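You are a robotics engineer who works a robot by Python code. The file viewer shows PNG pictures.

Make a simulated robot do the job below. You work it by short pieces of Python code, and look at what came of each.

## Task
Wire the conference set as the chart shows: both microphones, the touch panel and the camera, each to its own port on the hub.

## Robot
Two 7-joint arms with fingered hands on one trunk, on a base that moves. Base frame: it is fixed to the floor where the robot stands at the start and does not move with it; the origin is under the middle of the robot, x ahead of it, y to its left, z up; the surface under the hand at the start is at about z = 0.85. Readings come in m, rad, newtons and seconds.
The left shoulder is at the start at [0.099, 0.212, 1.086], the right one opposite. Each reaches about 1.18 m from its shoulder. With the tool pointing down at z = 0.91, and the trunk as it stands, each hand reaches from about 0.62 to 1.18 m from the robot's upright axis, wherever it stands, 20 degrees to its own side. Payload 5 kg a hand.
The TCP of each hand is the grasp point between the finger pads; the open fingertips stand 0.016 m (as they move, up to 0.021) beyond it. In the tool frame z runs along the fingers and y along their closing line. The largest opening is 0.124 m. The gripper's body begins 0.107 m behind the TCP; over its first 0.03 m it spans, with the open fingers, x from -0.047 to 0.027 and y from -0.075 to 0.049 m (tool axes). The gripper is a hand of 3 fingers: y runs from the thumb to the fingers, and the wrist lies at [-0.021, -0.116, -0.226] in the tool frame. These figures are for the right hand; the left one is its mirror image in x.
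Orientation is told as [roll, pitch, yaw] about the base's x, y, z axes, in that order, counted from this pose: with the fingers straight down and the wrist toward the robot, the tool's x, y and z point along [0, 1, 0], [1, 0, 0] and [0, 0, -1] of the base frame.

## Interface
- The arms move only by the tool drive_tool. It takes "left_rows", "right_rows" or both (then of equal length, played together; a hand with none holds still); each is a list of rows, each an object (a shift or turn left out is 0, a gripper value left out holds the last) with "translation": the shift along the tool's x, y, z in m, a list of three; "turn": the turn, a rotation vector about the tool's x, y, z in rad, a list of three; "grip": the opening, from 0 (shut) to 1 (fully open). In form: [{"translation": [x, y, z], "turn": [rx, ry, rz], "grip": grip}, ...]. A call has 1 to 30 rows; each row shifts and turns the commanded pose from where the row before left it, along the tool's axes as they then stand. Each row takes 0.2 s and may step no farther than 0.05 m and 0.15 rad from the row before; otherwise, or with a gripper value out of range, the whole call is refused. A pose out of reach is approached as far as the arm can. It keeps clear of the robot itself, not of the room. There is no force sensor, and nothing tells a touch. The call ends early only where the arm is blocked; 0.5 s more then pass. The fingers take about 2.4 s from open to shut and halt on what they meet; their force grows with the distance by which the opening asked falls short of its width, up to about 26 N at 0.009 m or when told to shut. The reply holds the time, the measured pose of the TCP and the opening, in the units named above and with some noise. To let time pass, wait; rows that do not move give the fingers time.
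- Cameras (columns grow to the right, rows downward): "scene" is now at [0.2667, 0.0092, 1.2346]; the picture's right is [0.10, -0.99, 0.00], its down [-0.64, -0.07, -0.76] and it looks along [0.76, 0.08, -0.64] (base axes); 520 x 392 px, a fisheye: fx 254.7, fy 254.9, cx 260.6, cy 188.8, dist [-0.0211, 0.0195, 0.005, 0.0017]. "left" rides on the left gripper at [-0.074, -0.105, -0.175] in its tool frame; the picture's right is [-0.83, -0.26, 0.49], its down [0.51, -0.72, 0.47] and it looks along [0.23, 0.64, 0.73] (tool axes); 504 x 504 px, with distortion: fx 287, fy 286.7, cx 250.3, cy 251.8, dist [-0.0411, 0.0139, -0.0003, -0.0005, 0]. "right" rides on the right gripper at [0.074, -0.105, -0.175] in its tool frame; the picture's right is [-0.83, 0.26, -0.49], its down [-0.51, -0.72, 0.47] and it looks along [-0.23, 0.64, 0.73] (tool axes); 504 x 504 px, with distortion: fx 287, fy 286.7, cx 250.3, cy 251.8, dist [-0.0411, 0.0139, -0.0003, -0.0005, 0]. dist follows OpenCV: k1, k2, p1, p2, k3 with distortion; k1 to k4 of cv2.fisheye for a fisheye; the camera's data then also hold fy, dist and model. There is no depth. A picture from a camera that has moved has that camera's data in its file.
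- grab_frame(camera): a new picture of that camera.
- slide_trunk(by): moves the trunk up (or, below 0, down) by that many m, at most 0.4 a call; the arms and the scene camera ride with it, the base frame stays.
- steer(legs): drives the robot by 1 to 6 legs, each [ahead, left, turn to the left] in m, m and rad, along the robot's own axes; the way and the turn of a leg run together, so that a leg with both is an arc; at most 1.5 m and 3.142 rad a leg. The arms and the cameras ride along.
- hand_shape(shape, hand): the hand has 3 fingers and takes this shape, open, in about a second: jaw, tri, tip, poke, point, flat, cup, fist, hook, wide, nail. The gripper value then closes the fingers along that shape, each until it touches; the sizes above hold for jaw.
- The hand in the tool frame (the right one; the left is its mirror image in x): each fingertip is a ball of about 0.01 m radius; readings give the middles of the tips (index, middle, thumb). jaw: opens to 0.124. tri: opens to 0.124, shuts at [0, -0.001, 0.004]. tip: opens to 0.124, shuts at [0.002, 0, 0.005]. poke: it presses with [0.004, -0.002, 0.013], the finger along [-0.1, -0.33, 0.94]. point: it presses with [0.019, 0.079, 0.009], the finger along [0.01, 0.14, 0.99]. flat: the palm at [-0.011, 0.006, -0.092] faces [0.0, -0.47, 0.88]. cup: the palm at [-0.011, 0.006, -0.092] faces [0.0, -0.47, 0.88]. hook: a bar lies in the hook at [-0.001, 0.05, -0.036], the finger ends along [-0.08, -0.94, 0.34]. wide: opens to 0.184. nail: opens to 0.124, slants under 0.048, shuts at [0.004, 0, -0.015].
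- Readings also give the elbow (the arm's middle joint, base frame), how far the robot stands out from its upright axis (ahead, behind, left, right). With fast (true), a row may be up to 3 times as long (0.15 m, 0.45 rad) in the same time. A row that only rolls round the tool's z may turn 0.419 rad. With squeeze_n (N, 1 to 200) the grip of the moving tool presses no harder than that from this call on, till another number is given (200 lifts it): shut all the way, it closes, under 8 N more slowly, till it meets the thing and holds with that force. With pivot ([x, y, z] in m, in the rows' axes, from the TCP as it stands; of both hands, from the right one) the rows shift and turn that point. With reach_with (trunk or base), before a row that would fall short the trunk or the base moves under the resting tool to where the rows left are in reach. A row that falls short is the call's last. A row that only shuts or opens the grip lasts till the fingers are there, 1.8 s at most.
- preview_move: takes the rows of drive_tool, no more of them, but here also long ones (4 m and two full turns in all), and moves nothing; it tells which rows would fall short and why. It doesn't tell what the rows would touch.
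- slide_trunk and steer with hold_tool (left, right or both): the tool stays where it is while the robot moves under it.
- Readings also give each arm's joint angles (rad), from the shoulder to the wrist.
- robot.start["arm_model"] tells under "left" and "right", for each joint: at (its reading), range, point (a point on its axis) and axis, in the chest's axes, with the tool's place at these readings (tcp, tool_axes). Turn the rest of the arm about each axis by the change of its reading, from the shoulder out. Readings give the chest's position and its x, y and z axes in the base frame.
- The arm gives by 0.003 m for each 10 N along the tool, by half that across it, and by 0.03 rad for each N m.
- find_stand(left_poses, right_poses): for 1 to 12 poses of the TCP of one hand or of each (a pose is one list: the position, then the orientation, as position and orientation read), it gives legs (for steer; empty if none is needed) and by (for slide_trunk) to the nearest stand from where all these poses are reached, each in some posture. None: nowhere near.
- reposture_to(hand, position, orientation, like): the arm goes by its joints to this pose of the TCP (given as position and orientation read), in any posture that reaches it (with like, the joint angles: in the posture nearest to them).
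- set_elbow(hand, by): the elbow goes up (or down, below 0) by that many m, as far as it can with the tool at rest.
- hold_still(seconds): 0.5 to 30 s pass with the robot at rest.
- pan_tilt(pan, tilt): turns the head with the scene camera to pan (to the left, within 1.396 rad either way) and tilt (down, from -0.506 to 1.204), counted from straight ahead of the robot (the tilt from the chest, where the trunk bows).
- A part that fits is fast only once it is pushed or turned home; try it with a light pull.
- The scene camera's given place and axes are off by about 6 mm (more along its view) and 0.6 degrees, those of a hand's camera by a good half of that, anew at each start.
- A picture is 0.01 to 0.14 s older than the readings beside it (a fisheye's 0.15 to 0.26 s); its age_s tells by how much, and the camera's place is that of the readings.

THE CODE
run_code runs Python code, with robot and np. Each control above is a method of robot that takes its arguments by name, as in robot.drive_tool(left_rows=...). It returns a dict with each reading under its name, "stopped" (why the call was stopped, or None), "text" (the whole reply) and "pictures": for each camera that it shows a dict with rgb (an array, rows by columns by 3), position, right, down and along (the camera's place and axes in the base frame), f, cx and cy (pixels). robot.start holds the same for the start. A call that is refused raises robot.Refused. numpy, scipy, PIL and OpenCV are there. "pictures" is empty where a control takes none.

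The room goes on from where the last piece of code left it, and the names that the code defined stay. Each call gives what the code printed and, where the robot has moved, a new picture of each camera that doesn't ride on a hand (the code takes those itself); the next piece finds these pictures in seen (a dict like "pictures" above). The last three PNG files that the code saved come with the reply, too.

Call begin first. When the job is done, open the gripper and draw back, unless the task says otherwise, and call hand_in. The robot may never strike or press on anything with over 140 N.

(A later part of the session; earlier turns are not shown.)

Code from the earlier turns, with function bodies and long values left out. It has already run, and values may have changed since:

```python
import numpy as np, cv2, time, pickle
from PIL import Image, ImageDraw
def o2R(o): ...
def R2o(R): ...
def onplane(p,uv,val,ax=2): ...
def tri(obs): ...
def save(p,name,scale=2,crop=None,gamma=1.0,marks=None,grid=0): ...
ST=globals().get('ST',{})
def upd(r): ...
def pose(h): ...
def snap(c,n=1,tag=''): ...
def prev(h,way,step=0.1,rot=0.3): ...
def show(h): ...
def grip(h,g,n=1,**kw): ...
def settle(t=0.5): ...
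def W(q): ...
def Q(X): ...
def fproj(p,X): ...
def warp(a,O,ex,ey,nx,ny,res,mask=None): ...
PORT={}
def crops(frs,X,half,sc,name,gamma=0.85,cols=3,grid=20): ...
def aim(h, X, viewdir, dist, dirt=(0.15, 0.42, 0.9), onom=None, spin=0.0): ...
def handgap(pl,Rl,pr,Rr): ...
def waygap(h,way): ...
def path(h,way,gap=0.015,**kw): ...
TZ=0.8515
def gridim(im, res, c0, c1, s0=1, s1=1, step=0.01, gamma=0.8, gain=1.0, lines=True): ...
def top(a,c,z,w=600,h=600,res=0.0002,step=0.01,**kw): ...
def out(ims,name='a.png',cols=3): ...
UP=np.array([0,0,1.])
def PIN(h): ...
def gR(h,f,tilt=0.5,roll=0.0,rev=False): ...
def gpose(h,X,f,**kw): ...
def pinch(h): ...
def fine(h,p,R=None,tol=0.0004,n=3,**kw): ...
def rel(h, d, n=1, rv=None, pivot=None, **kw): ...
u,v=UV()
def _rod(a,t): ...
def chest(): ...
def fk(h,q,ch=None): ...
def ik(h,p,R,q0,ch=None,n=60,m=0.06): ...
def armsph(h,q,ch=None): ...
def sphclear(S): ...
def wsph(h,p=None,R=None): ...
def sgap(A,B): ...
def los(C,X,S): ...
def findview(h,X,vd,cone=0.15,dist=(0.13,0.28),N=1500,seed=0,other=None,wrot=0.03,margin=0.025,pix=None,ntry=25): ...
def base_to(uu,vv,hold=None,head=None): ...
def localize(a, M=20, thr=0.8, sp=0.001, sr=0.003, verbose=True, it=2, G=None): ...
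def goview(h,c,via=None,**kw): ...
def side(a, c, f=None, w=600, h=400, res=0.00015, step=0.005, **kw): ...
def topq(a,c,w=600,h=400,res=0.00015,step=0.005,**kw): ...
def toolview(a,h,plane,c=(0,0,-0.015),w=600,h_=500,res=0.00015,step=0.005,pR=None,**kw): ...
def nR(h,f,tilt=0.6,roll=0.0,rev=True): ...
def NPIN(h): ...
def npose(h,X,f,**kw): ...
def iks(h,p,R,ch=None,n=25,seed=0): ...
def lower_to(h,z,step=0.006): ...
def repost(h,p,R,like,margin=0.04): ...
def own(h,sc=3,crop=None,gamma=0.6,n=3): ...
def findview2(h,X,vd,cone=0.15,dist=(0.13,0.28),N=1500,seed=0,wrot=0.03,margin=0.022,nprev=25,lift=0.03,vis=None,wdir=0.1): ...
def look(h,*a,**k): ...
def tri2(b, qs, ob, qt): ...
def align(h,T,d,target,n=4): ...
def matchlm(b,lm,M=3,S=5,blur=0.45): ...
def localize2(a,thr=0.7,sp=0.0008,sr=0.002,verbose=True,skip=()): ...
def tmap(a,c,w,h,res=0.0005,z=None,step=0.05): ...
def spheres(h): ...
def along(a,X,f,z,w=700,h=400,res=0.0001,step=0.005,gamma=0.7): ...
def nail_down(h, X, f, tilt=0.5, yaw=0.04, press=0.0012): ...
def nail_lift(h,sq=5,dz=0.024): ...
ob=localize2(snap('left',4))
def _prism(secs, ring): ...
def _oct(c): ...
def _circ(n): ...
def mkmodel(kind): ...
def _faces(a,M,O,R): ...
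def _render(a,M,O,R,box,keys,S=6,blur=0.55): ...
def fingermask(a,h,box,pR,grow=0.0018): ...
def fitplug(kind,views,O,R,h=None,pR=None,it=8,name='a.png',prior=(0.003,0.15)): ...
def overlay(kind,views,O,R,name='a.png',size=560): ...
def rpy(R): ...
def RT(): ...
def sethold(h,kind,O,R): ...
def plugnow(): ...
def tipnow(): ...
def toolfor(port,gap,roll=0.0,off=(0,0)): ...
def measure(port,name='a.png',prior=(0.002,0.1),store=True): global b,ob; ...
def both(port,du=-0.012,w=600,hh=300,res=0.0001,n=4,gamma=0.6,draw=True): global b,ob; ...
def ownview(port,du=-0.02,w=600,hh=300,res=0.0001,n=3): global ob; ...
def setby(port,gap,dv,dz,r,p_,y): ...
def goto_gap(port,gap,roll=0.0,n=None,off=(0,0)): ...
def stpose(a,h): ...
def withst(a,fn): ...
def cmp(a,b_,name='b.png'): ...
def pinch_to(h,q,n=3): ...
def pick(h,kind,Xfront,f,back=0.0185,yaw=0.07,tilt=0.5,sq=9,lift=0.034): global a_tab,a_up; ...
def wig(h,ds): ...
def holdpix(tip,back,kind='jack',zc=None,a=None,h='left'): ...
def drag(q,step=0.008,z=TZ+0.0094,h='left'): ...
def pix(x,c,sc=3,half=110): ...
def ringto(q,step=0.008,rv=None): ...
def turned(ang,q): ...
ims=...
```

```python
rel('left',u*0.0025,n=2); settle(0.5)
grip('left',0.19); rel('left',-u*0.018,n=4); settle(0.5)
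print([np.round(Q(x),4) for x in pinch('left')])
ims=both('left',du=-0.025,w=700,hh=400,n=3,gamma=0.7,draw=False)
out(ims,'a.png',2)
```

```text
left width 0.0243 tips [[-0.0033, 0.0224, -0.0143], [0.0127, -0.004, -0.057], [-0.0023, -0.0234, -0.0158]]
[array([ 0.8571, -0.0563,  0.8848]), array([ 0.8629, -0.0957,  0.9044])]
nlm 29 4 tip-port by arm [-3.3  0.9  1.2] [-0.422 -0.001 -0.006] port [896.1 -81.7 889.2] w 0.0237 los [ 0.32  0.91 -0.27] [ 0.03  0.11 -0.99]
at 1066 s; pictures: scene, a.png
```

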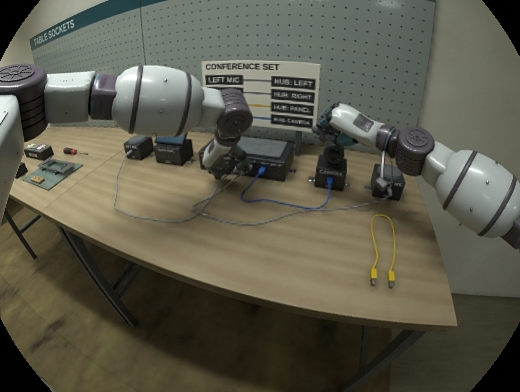

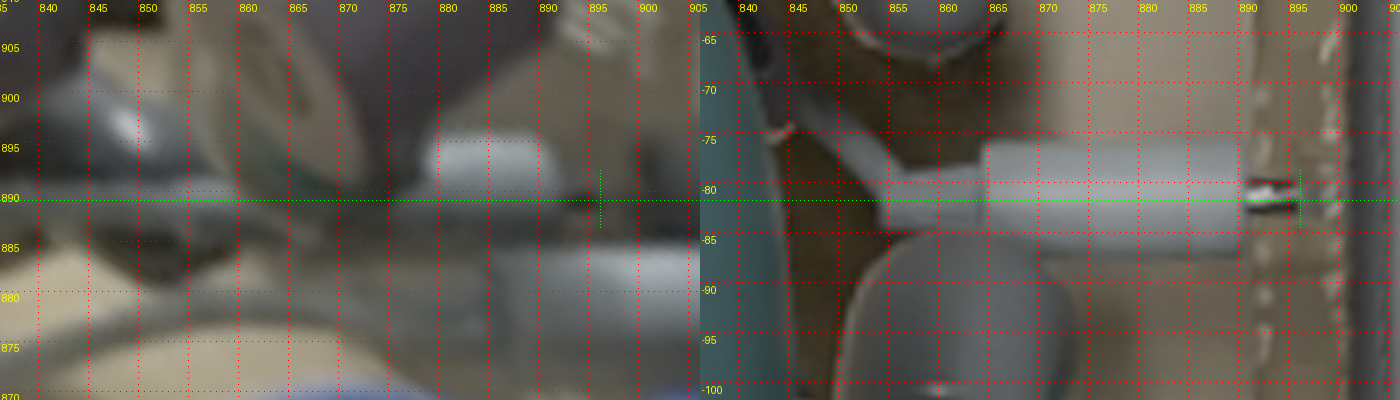

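```python
rel('left',[0,0,0],n=1,rv=-u*0.05,pivot=np.mean(pinch('left'),0)); settle(0.5)
pinch_to('left',[0.8545,-0.0803,0.8897])
grip('left',0.0,squeeze_n=14); settle(0.5)
ims=both('left',du=-0.025,w=700,hh=260,n=3,gamma=0.7,draw=False)
for dd in (0.004,0.0035,0.003):
    rel('left',u*dd,n=3); settle(0.5); print(np.round(Q(np.mean(pinch('left'),0)),4))
    ims+=both('left',du=-0.025,w=700,hh=260,n=3,gamma=0.7,draw=False)
out(ims,'a.png',2)
```

```text
pinch [ 851.8  -62.3  879.3  857.5 -100.8  900.8]
left width 0.0003 tips [[-0.0073, 0.0064, -0.0131], [0.013, -0.005, -0.0608], [-0.0037, -0.0156, -0.0168]]
nlm 31 5 tip-port by arm [-8.7 -4.8 -3. ] [-0.469 -0.004 -0.004] port [896.1 -81.7 889.2] w 0.0003 los [ 0.32  0.91 -0.27] [ 0.06  0.08 -0.99]
[ 0.8571 -0.0831  0.8919]
nlm 31 0 tip-port by arm [-7.1 -3.  -3.6] [-0.469 -0.004 -0.005] port [896.1 -81.7 889.2] w 0.0003 los [ 0.32  0.91 -0.27] [ 0.05  0.09 -0.99]
[ 0.8593 -0.0828  0.8921]
nlm 30 5 tip-port by arm [-4.8 -2.9 -3.2] [-0.469 -0.004 -0.004] port [896.1 -81.7 889.2] w 0.0003 los [ 0.32  0.91 -0.27] [ 0.04  0.09 -1.  ]
[ 0.863  -0.0843  0.8919]
nlm 29 4 tip-port by arm [-1.  -4.2 -2.9] [-0.469 -0.004 -0.004] port [896.1 -81.7 889.2] w 0.0003 los [ 0.32  0.91 -0.27] [ 0.02  0.09 -1.  ]
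at 1075 s; pictures: scene, a.png
```

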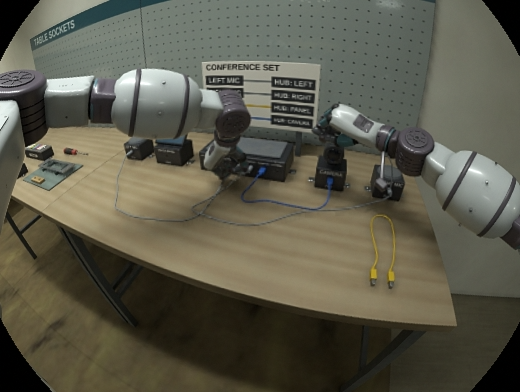

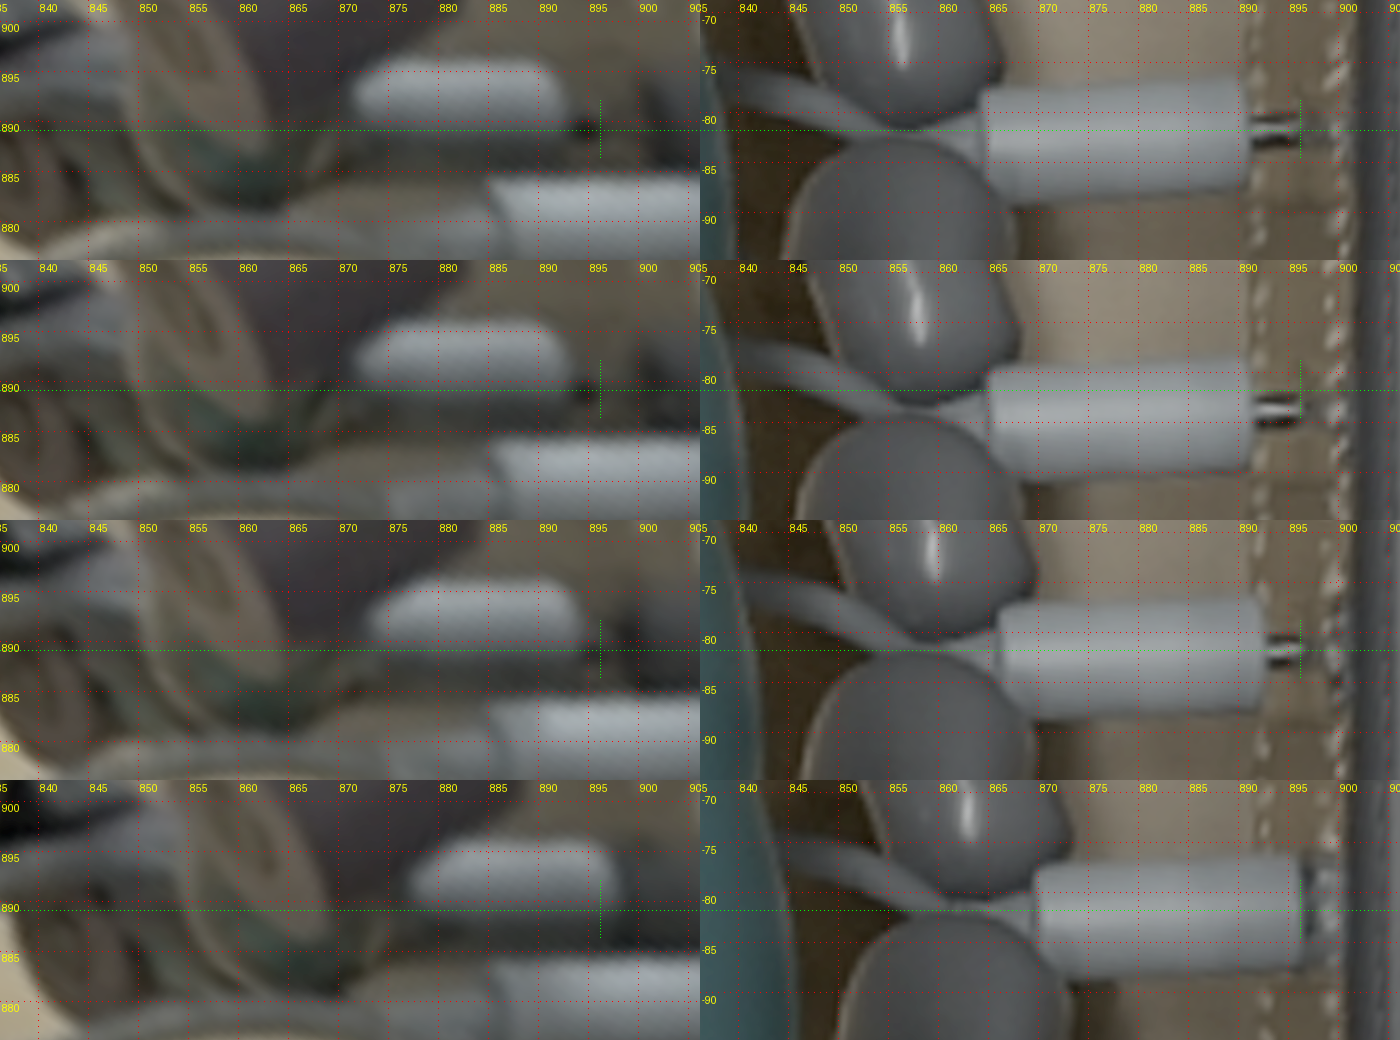

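```python
rel('left',u*0.0015+v*0.0007,n=2); settle(0.5)
rel('left',-u*0.008,n=4); settle(0.5)
ims=both('left',du=-0.025,w=700,hh=300,n=3,gamma=0.7,draw=False)
grip('left',0.22,squeeze_n=200); rel('left',-u*0.008+UP*0.006,n=3); grip('left',0.3); rel('left',UP*0.025+v*0.004,n=4); settle(0.5)
ims+=both('left',du=-0.025,w=700,hh=300,n=3,gamma=0.7,draw=False)
out(ims,'a.png',2)
rel('left',UP*0.05-u*0.04,n=3); settle(0.5)
l=snap('left',3); save(l,'b.png',2,gamma=0.7)
path('right',[(pose('right')[0]+UP*0.04-u*0.03,pose('right')[1]),(W([0.76,-0.52,1.12]),o2R([-0.5,-0.4,1.4]))],step=0.04,rot=0.12)
path('left',[(W([0.70,0.0,1.02]),o2R([-0.3,0.0,0.4]))],step=0.04,rot=0.12); settle(0.5)
```

```text
nlm 30 4 tip-port by arm [-2.8 -5.  -3.9] [-0.47  -0.002 -0.005] port [896.1 -81.7 889.2] w 0.0003 los [ 0.32  0.91 -0.26] [ 0.03  0.08 -1.  ]
left width 0.0287 tips [[-0.0042, 0.024, -0.0156], [0.012, -0.0044, -0.0571], [-0.0033, -0.0248, -0.0165]]
left width 0.0374 tips [[-0.0052, 0.029, -0.0152], [0.012, -0.0044, -0.0571], [-0.0025, -0.0295, -0.0173]]
nlm 33 9 tip-port by arm [-11.3   0.3  27.8] [-0.466 -0.005 -0.004] port [896.1 -81.7 889.2] w 0.0376 los [ 0.32  0.91 -0.27] [ 0.07  0.05 -1.  ]
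right at [ 0.8116 -0.4332  1.12  ] err mm [-0.9  0.2  0. ] rot [ 0.006 -0.002  0.005] w 0.0 clear 0.029 ('camera', 13)
left at [0.6948 0.075  1.0188] err mm [-1.  -1.8 -1.2] rot [-0.009 -0.001  0.002] w 0.0376 clear 0.087 ('hub', 3)
at 1090 s; pictures: scene, a.png, b.png
```

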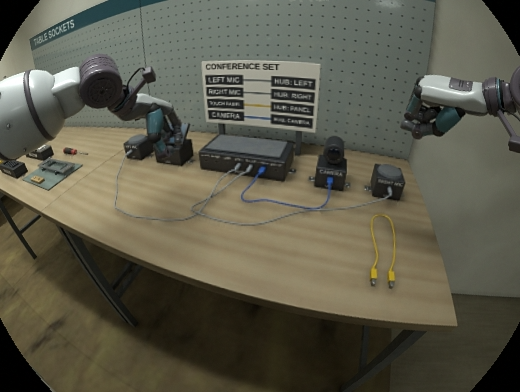

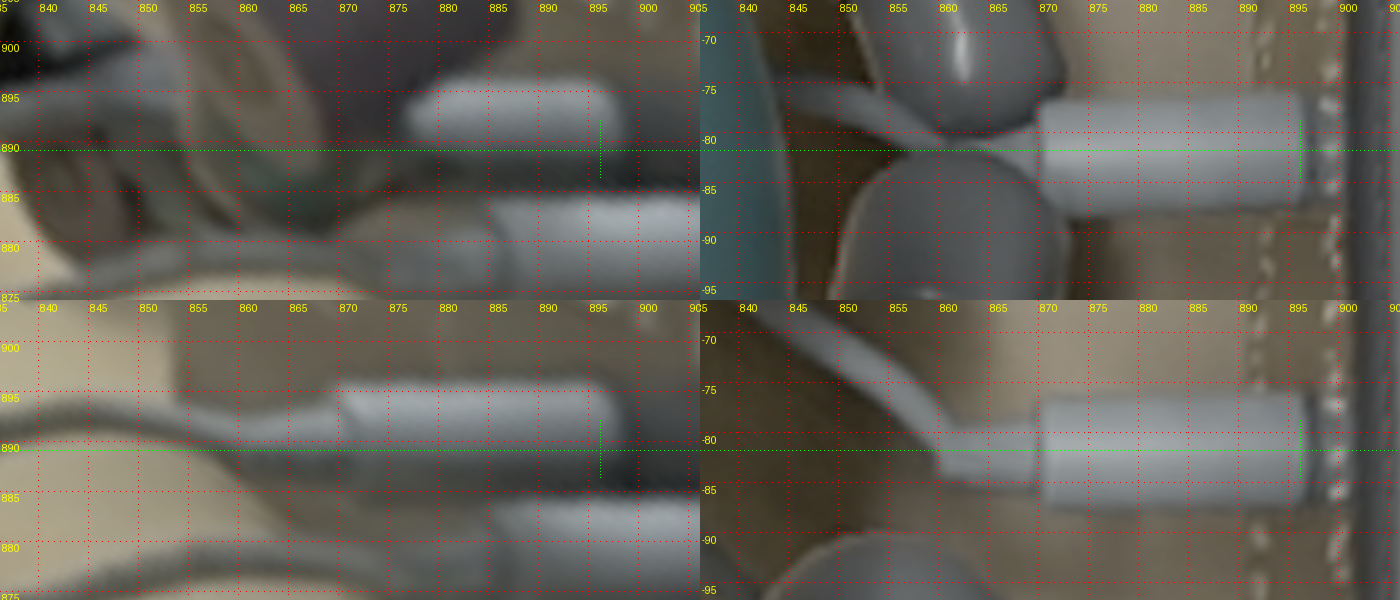

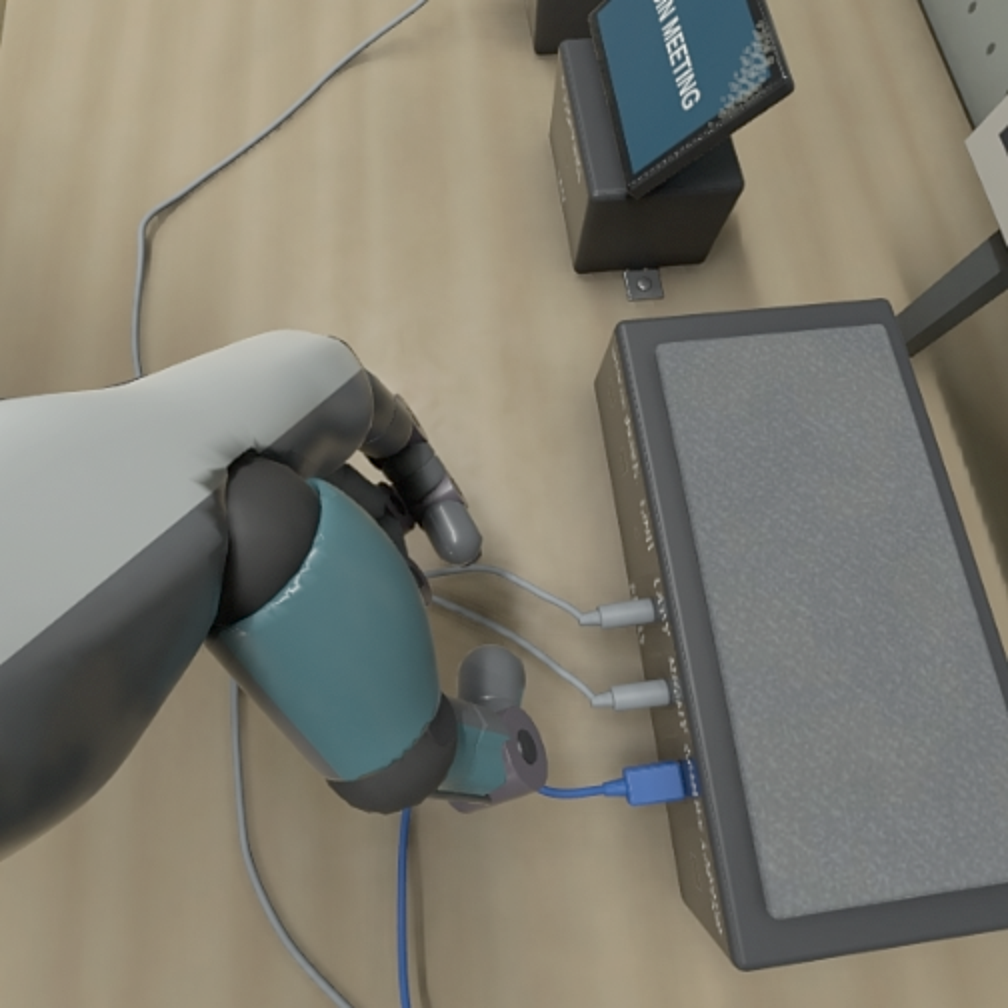

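```python
ims=[]
for port in('panel','dpanel'):
    X=W(PORT[port])
    look('left',X,W([1,0,-0.55]),dist=(0.17,0.28),cone=0.2,N=2000,margin=0.03,wdir=0.15)
    a=localize2(snap('left',5))
    im=warp(a,X,-v,-UP,600,600,0.00005); ims.append(gridim(im,0.00005,PORT[port][1],PORT[port][2],-1,-1,0.002,gamma=0.6,lines=False))
    rel('left',UP*0.03-u*0.03,n=2)
out(ims,'a.png')
path('left',[(W([0.70,0.0,1.02]),o2R([-0.3,0.0,0.4]))],step=0.04,rot=0.12)
```

```text
view d=0.178 w [ 0.87 -0.03 -0.5 ] pix [ 82. 363.] p [ 0.9582 -0.0116  0.9852] o [ 0.92 -0.49 -0.96] q [-0.79  2.02  1.28  1.66  0.04 -0.15  0.82] [0, 0, 0, 0]
arm clear 0.130 [-0.784, 2.019, 1.271, 1.66, 0.044, -0.147, 0.824]
loc 420 22 ['network.t', 'network.p', 'panel.t', 'panel.p', 'line.t', 'line.p', 'left.t', 'right.t', 'camera.t', 'laptop.t', 'hub.b'] res 0.07 shift [-1.2 -1.   0.2] rot [-0.2  2.5  1.5]
view d=0.187 w [ 0.96  0.11 -0.27] pix [ 65. 109.] p [0.8732 0.3097 1.0158] o [ 1.37 -0.4  -0.35] q [-0.71  1.81  1.13  1.7  -0.28 -0.85  0.8 ] [0, 0, 0, 0]
arm clear 0.126 [-0.702, 1.81, 1.126, 1.698, -0.283, -0.843, 0.803]
loc 421 11 ['dpanel.t1', 'dpanel.t2', 'dpanel.p', 'lmic.t1', 'lmic.t2', 'lmic.b'] res 0.06 shift [ 0.4 -1.1 -1.3] rot [ 0.5 -1.  -0.2]
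left at [0.6959 0.0753 1.0178] err mm [ 0.1 -1.5 -2.2] rot [0.005 0.    0.004] w 0.0377 clear 0.069 ('panel', 0)
at 1102 s; pictures: scene, a.png
```

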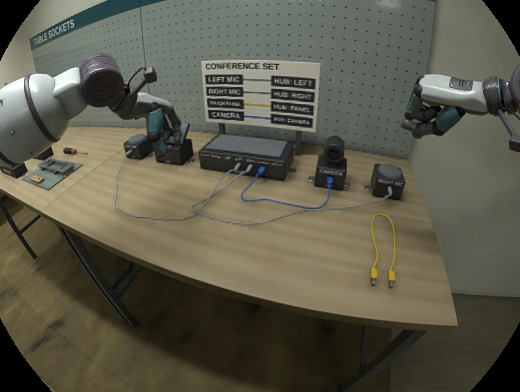

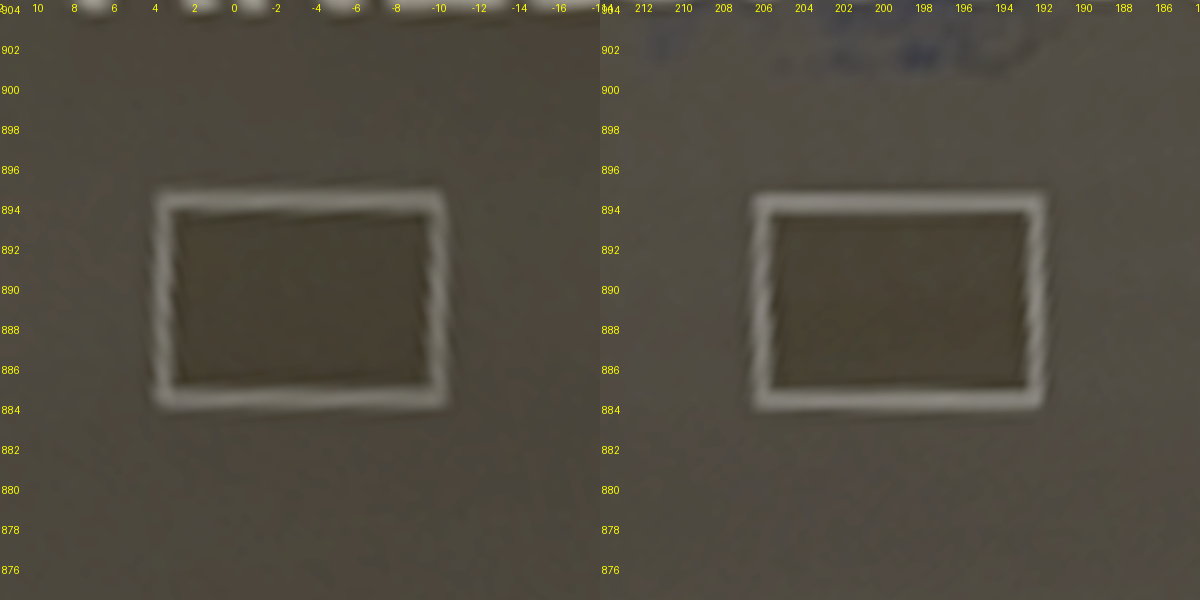

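```python
base_to(-0.1,-0.72)
upd(robot.hand_shape(shape='tip',hand='left')); grip('left',0.3)
X=W([0.595,-0.51,TZ+0.007])
look('left',X,W([0.3,-0.6,-0.9]),dist=(0.17,0.28),cone=0.2,N=2000,margin=0.03,wdir=0.15)
y1=localize2(snap('left',5))
look('left',X,W([0.05,0.0,-1]),dist=(0.2,0.30),cone=0.08,N=2000,margin=0.03,wdir=0.3)
y2=localize2(snap('left',5))
ims=[]
for x in (y1,y2):
    uv=fproj(x,X).astype(int); ims.append(np.array(save(x,None,5.4,crop=(uv[0]-60,uv[1]-60,uv[0]+60,uv[1]+60),gamma=0.7,grid=20)))
out(ims,'b.png')
Image.fromarray(tmap(y2,(0.60,-0.51),900,800,res=0.0001,z=TZ+0.015,step=0.005)).save('a.png'); print(Q(y2['position']))
```

```text
base [-0.1007 -0.7178  0.    ] 0.114
left width 0.0365 tips [[-0.0009, 0.0282, 0.0057], [0.0133, -0.0045, -0.0568], [-0.0007, -0.0304, 0.004]]
view d=0.178 w [ 0.36 -0.47 -0.81] pix [ 73. 410.] p [ 0.6968 -0.541   0.9203] o [ 0.1  -0.58 -0.97] q [-1.08  2.01  1.62  1.83  2.25 -0.4  -0.9 ] [0, 0, 0, 0]
arm clear 0.138 [-0.984, 2.018, 1.503, 1.831, 2.339, -0.374, -0.953]
loc 422 no landmarks
view d=0.205 w [ 0.07 -0.07 -1.  ] pix [ 65. 419.] p [ 0.7123 -0.5506  0.8978] o [ 0.03 -0.08 -0.88] q [-0.58  2.28  1.09  1.7   2.   -0.65 -0.38] [0, 0, 0, 0]
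arm clear 0.207 [-0.6, 2.274, 1.108, 1.7, 1.99, -0.656, -0.37]
loc 423 no landmarks
[ 0.5801 -0.4927  1.0557]
at 1116 s; pictures: scene, b.png, a.png
```

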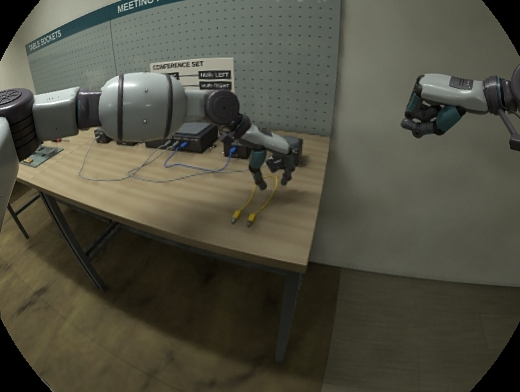

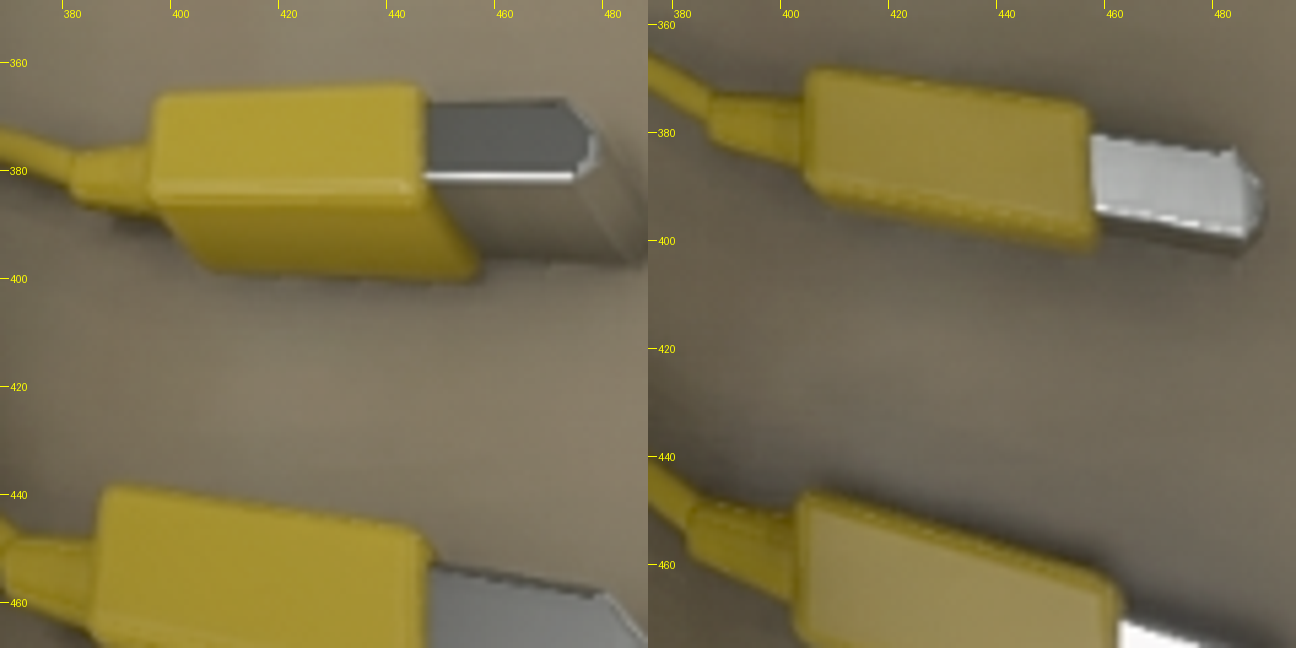

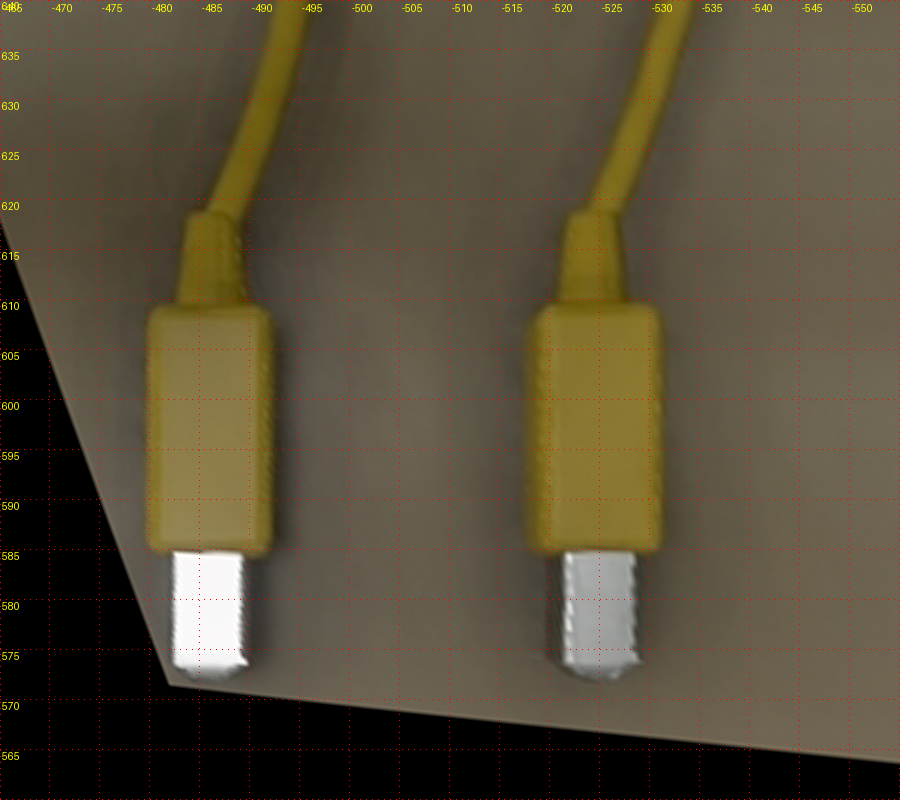

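```python
A=tri([(y1,[447,364.5]),(y2,[458,375])]); print(Q(A[0])-[0,0,TZ],A[1])
A=tri([(y1,[397,366]),(y2,[405,368])]); print(Q(A[0])-[0,0,TZ],A[1])
print(Q(onplane(y1,[458,400],TZ)),Q(onplane(y1,[446,385.5],TZ+0.015)),Q(onplane(y1,[446,385.5],TZ+0.016)))
rel('left',UP*0.06,n=2)
base_to(-0.15,-0.76,hold='left')
grip('left',0.2)
X=W([0.600,-0.4835,TZ+0.0112]); p,R=gpose('left',X,-u,tilt=0.0)
print(np.round(R2o(R),2))
way=[(W([0.63,-0.47,0.97]),o2R([0,0,0.4])),(p+UP*0.07,R),(p+UP*0.025,R)]
print(prev('left',way+[(p,R)])['text'][:300])
```

```text
[ 0.5849 -0.5315  0.012 ] [array([ 0.9, -0.5]), array([-0.9,  0.4])]
[ 0.6101 -0.5312  0.0126] [array([ 0.5, -0.3]), array([-0.5,  0.3])]
[ 0.5852 -0.5199  0.8515] [ 0.5845 -0.5173  0.8665] [ 0.5841 -0.5166  0.8675]
base [-0.1495 -0.7573  0.    ] 0.105
left width 0.0204 tips [[-0.0023, 0.0224, 0.0048], [0.0133, -0.0045, -0.0568], [0.0, -0.0221, 0.0041]]
[-0.   -0.06  1.77]
every row is in reach
left fingertips at the last pose, as now bent (base frame): [[0.644, -0.393, 0.864], [0.635, -0.425, 0.925], [0.65, -0.437, 0.863]]
at 1121 s; pictures: scene
```

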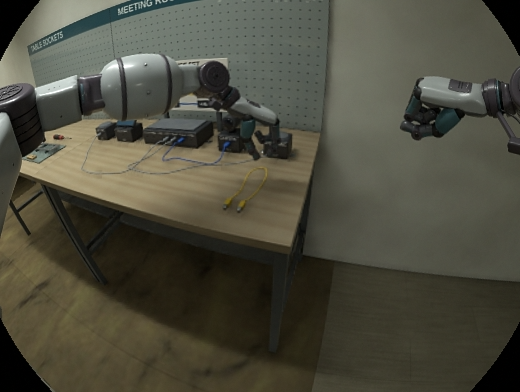

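```python
path('left',way,rot=0.12); settle(0.5)
print([np.round(Q(x)-[0,0,TZ],4) for x in pinch('left')]); show('left')
a=snap('left',4); lb=localize2(a); save(a,'b.png',2,gamma=0.7)
Image.fromarray(tmap(lb,(0.60,-0.50),900,800,res=0.0001,z=TZ+0.014,step=0.005)).save('a.png')
```

```text
left at [ 0.6454 -0.4138  0.8929] err mm [-2.4  1.2  1. ] rot [ 0.002 -0.001 -0.003] w 0.0235 clear 0.024 ('table', 2)
[array([ 0.5968, -0.4592,  0.0378]), array([ 0.5982, -0.5061,  0.0366])]
left p [ 0.6457 -0.4136  0.8927] o [-0.003, -0.064, 1.765] w 0.0235 q [-0.45, 2.548, 0.88, 1.759, 1.587, -1.758, 2.644] elb [0.35, -0.2704, 1.282] t 1127.5
loc 424 no landmarks
at 1128 s; pictures: scene, b.png, a.png
```

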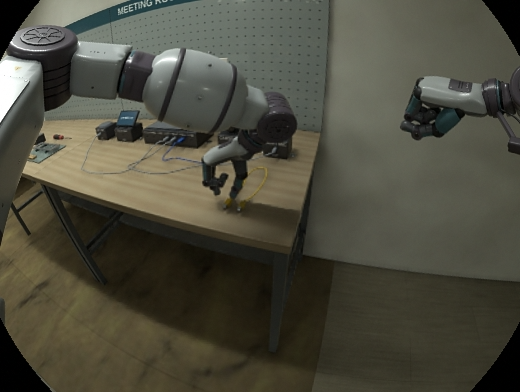

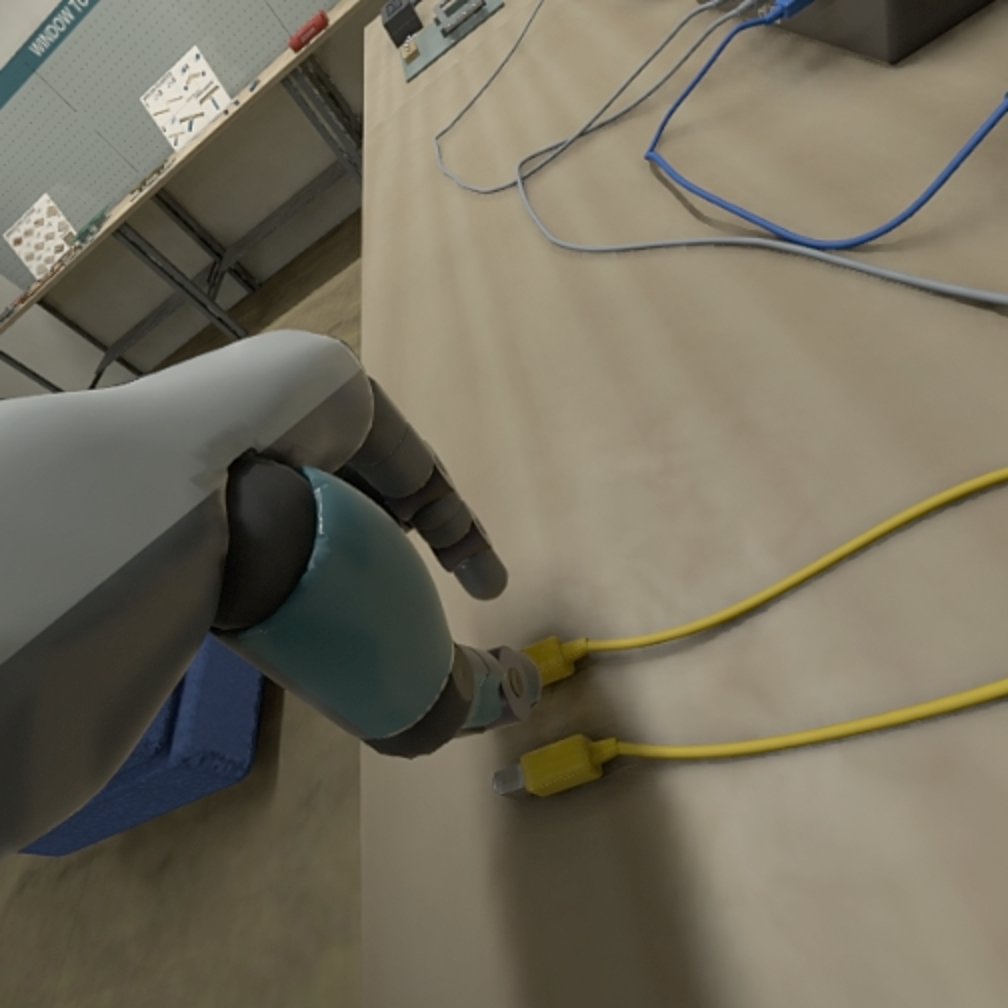

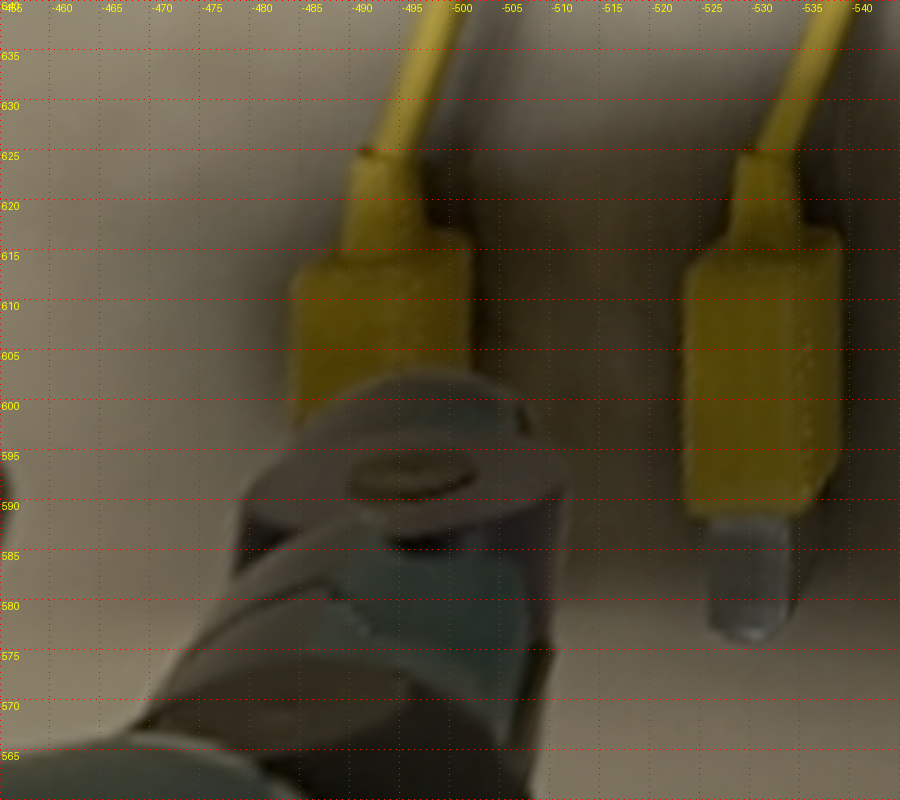

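```python
show('left'); print(Q(lb['position']),Q(a['position']),Q(y2['position']))
look('right',W([0.61,-0.51,TZ+0.007]),W([0.55,0.75,-0.45]),dist=(0.22,0.45),cone=0.2,N=3000,wdir=0.2)
rb=localize2(snap('right',5)); save(rb,'b.png',2,gamma=0.7)
Image.fromarray(tmap(rb,(0.60,-0.50),900,800,res=0.0001,z=TZ+0.014,step=0.005)).save('a.png'); print(Q(rb['position']))
```

```text
left p [ 0.6457 -0.4136  0.8927] o [-0.003, -0.064, 1.765] w 0.0235 q [-0.45, 2.548, 0.88, 1.759, 1.587, -1.758, 2.644] elb [0.35, -0.2704, 1.282] t 1127.5
[ 0.6817 -0.5938  1.0563] [ 0.6799 -0.5909  1.0596] [ 0.5801 -0.4927  1.0557]
view d=0.298 w [ 0.47  0.82 -0.33] pix [ 65. 366.] p [ 0.6617 -0.6543  0.9315] o [ 0.65 -0.93  0.37] q [-0.98  2.48  1.24  1.9   2.34  0.64 -0.47] [51, 0, 1, 0]
arm clear 0.031 [-0.922, 2.499, 1.161, 1.892, 2.309, 0.679, -0.398]
loc 425 3 ['dcam.t1', 'dcam.t2', 'dcam.b'] res 0.06 shift [-0.2  0.3 -0.4] rot [-1.   1.1  1.2]
[ 0.4728 -0.7516  0.9554]
at 1131 s; pictures: scene, b.png, a.png
```

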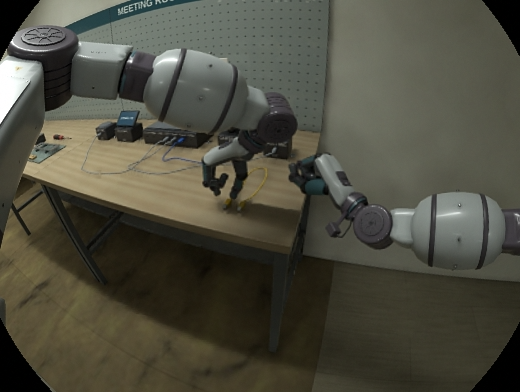

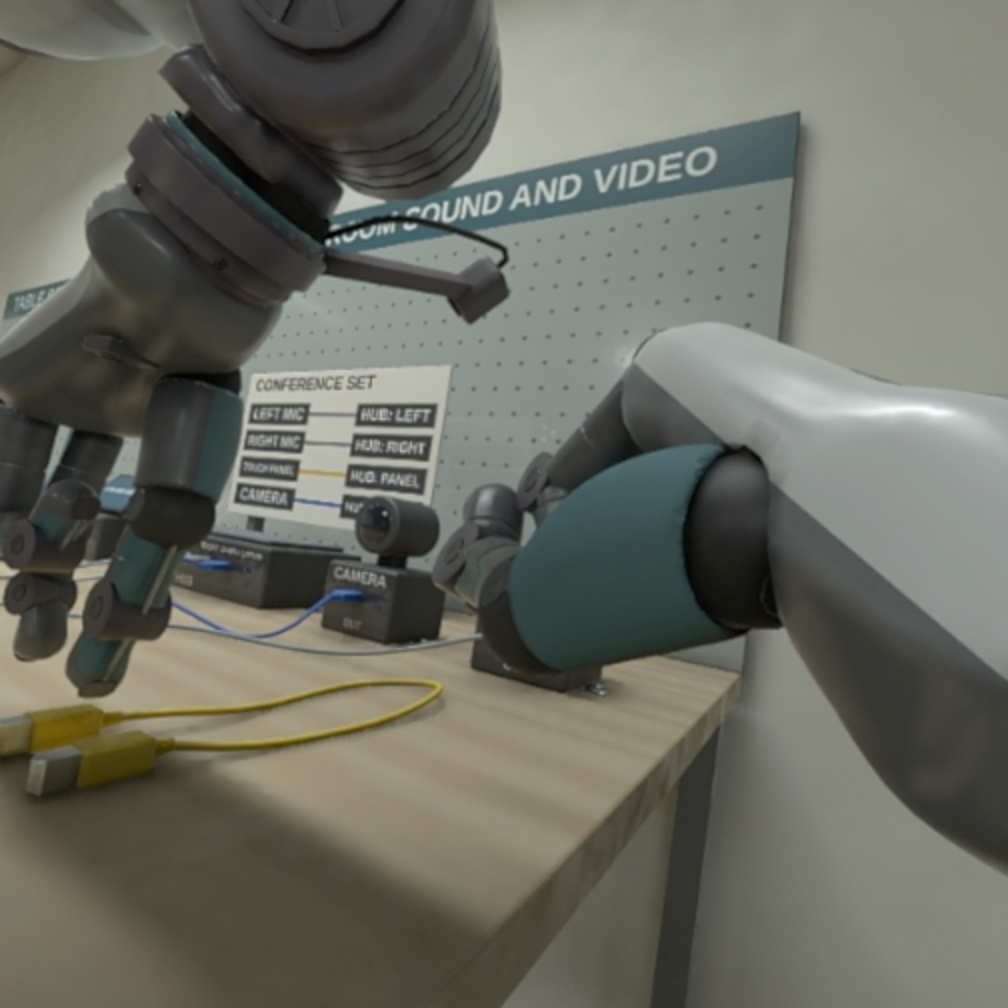

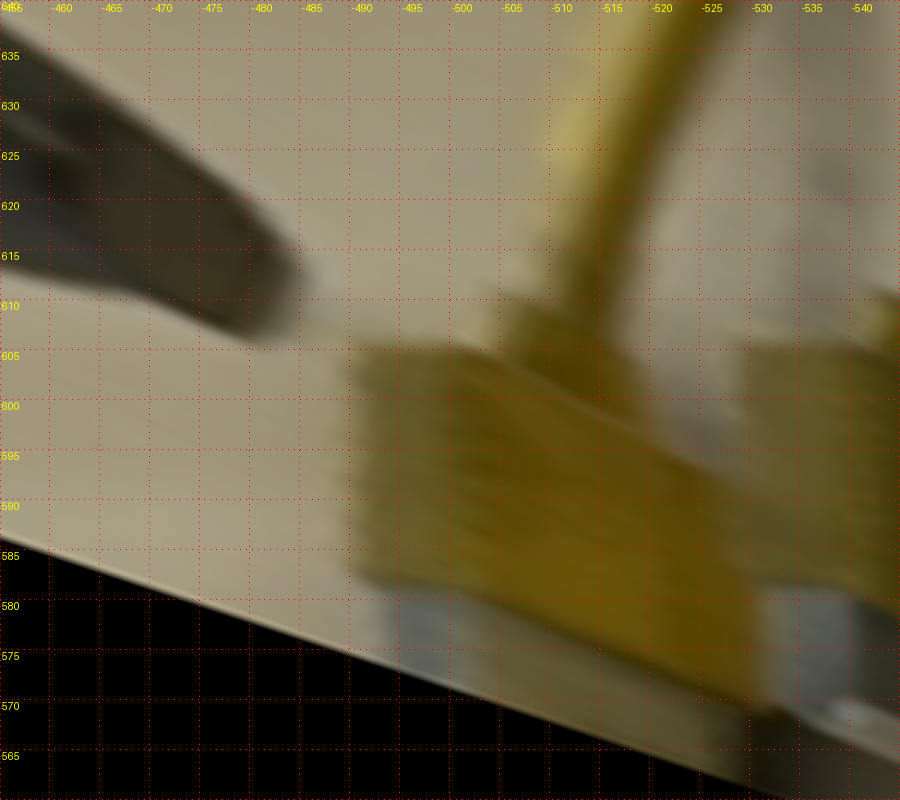

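```python
save(rb,'b.png',12,crop=(0,335,100,410),gamma=0.6,grid=10)
ims=[side(rb,W([0.595,vv,TZ+0.008]),gamma=0.6,w=700,h=300,res=0.0001) for vv in(-0.533,)]
out(ims,'a.png',1)
```

```text
at 1131 s; pictures: b.png, a.png
```

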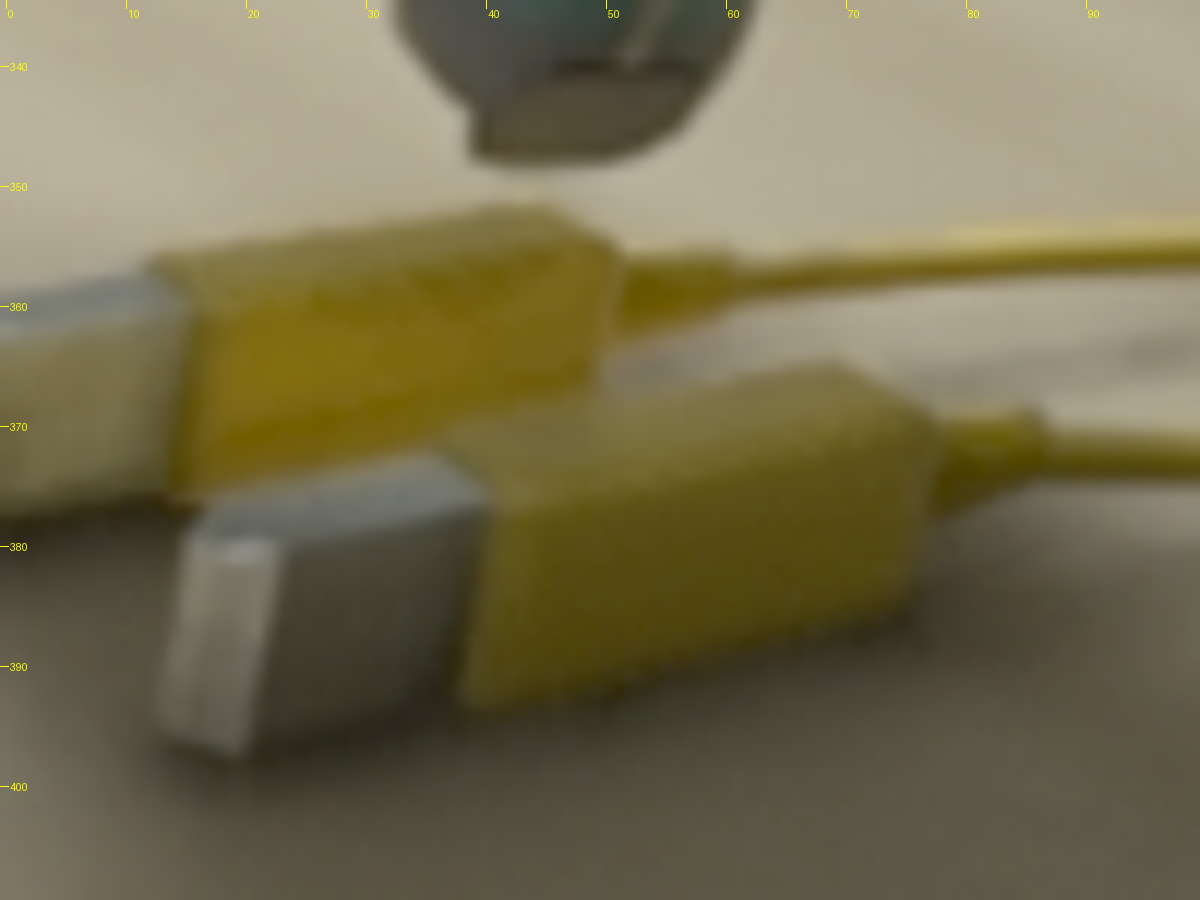

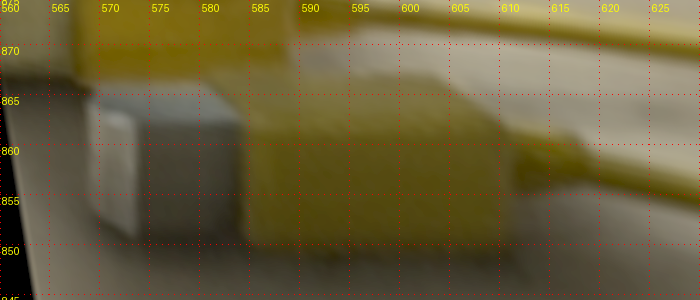

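```python
I,T=pinch('left'); d=W([0.601,-0.5075,TZ+0.020])-T
rel('left',d,n=3); settle(0.5); a1=snap('right',2)
I,T=pinch('left'); rel('left',UP*(TZ+0.0098-T[2]),n=3); settle(0.5); print([np.round(Q(x)-[0,0,TZ],4) for x in pinch('left')])
a2=snap('right',2)
rel('left',-v*0.0012,n=1); grip('left',0.0,squeeze_n=8); settle(0.6); a3=snap('right',2)
rel('left',UP*0.03,n=4); settle(0.5); a4=snap('right',2); print(ST['left_grip_width'])
out([np.array(save(x,None,4.5,crop=(0,290,130,410),gamma=0.6)) for x in (a1,a2,a3,a4)],'a.png',2)
```

```text
[array([ 0.5983, -0.4631,  0.013 ]), array([ 0.6005, -0.5075,  0.012 ])]
left width 0.0064 tips [[-0.004, 0.0118, 0.006], [0.0129, -0.0048, -0.0639], [0.0002, -0.0155, 0.0039]]
0.0063
at 1139 s; pictures: scene, a.png
```

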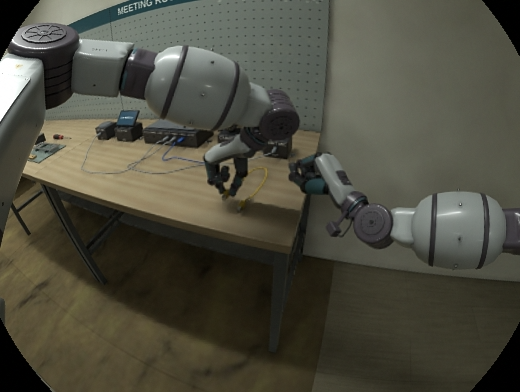

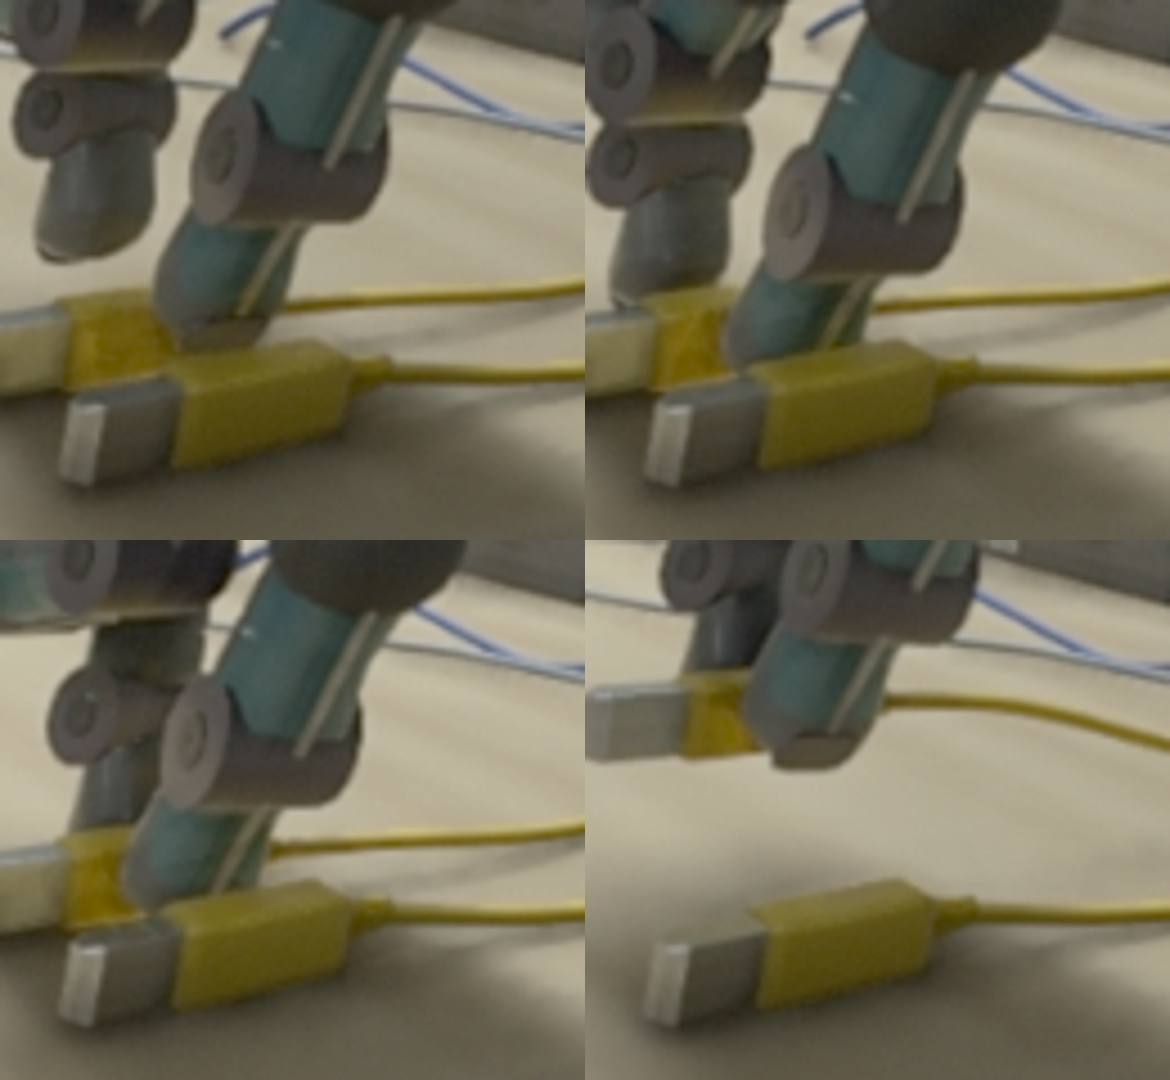

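```python
p,R=pose('right')
path('right',[(p+UP*0.1-v*0.08,R),(W([0.62,-0.92,1.12]),o2R([-0.3,-0.4,1.0]))],step=0.04,rot=0.12)
p0,Ra=pose('left'); c0=np.mean(pinch('left'),0)
way=[turned(-0.5,(0.585,-0.45)),turned(-1.1,(0.578,-0.40)),turned(-1.57,(0.575,-0.32))]
path('left',way,step=0.015,rot=0.1); settle(0.5); show('left')
base_to(-0.15,-0.55); settle(0.5)
upd(robot.pan_tilt(pan=0.15,tilt=0.65))
a=snap('scene',3); save(a,'a.png',2,gamma=0.8)
l=snap('left',2); save(l,'b.png',1.6,gamma=0.7)
```

```text
right at [ 0.7169 -0.8466  1.1209] err mm [-0.3 -0.2  0.9] rot [-0.003  0.004  0.001] w 0.0 clear 0.030 ('table', 16)
left at [ 0.6074 -0.2524  0.8965] err mm [-0.6 -0.6  0.5] rot [ 0.    -0.001 -0.003] w 0.0069 clear 0.030 ('table', 0)
left p [ 0.6074 -0.2521  0.8964] o [-0.009, -0.064, 0.2] w 0.0069 q [-0.113, 1.829, 0.634, 2.014, 1.136, -0.88, 0.942] elb [0.0775, -0.0834, 1.1918] t 1146.6
base [-0.1539 -0.5537  0.    ] 0.116
at 1151 s; pictures: scene, a.png, b.png
```

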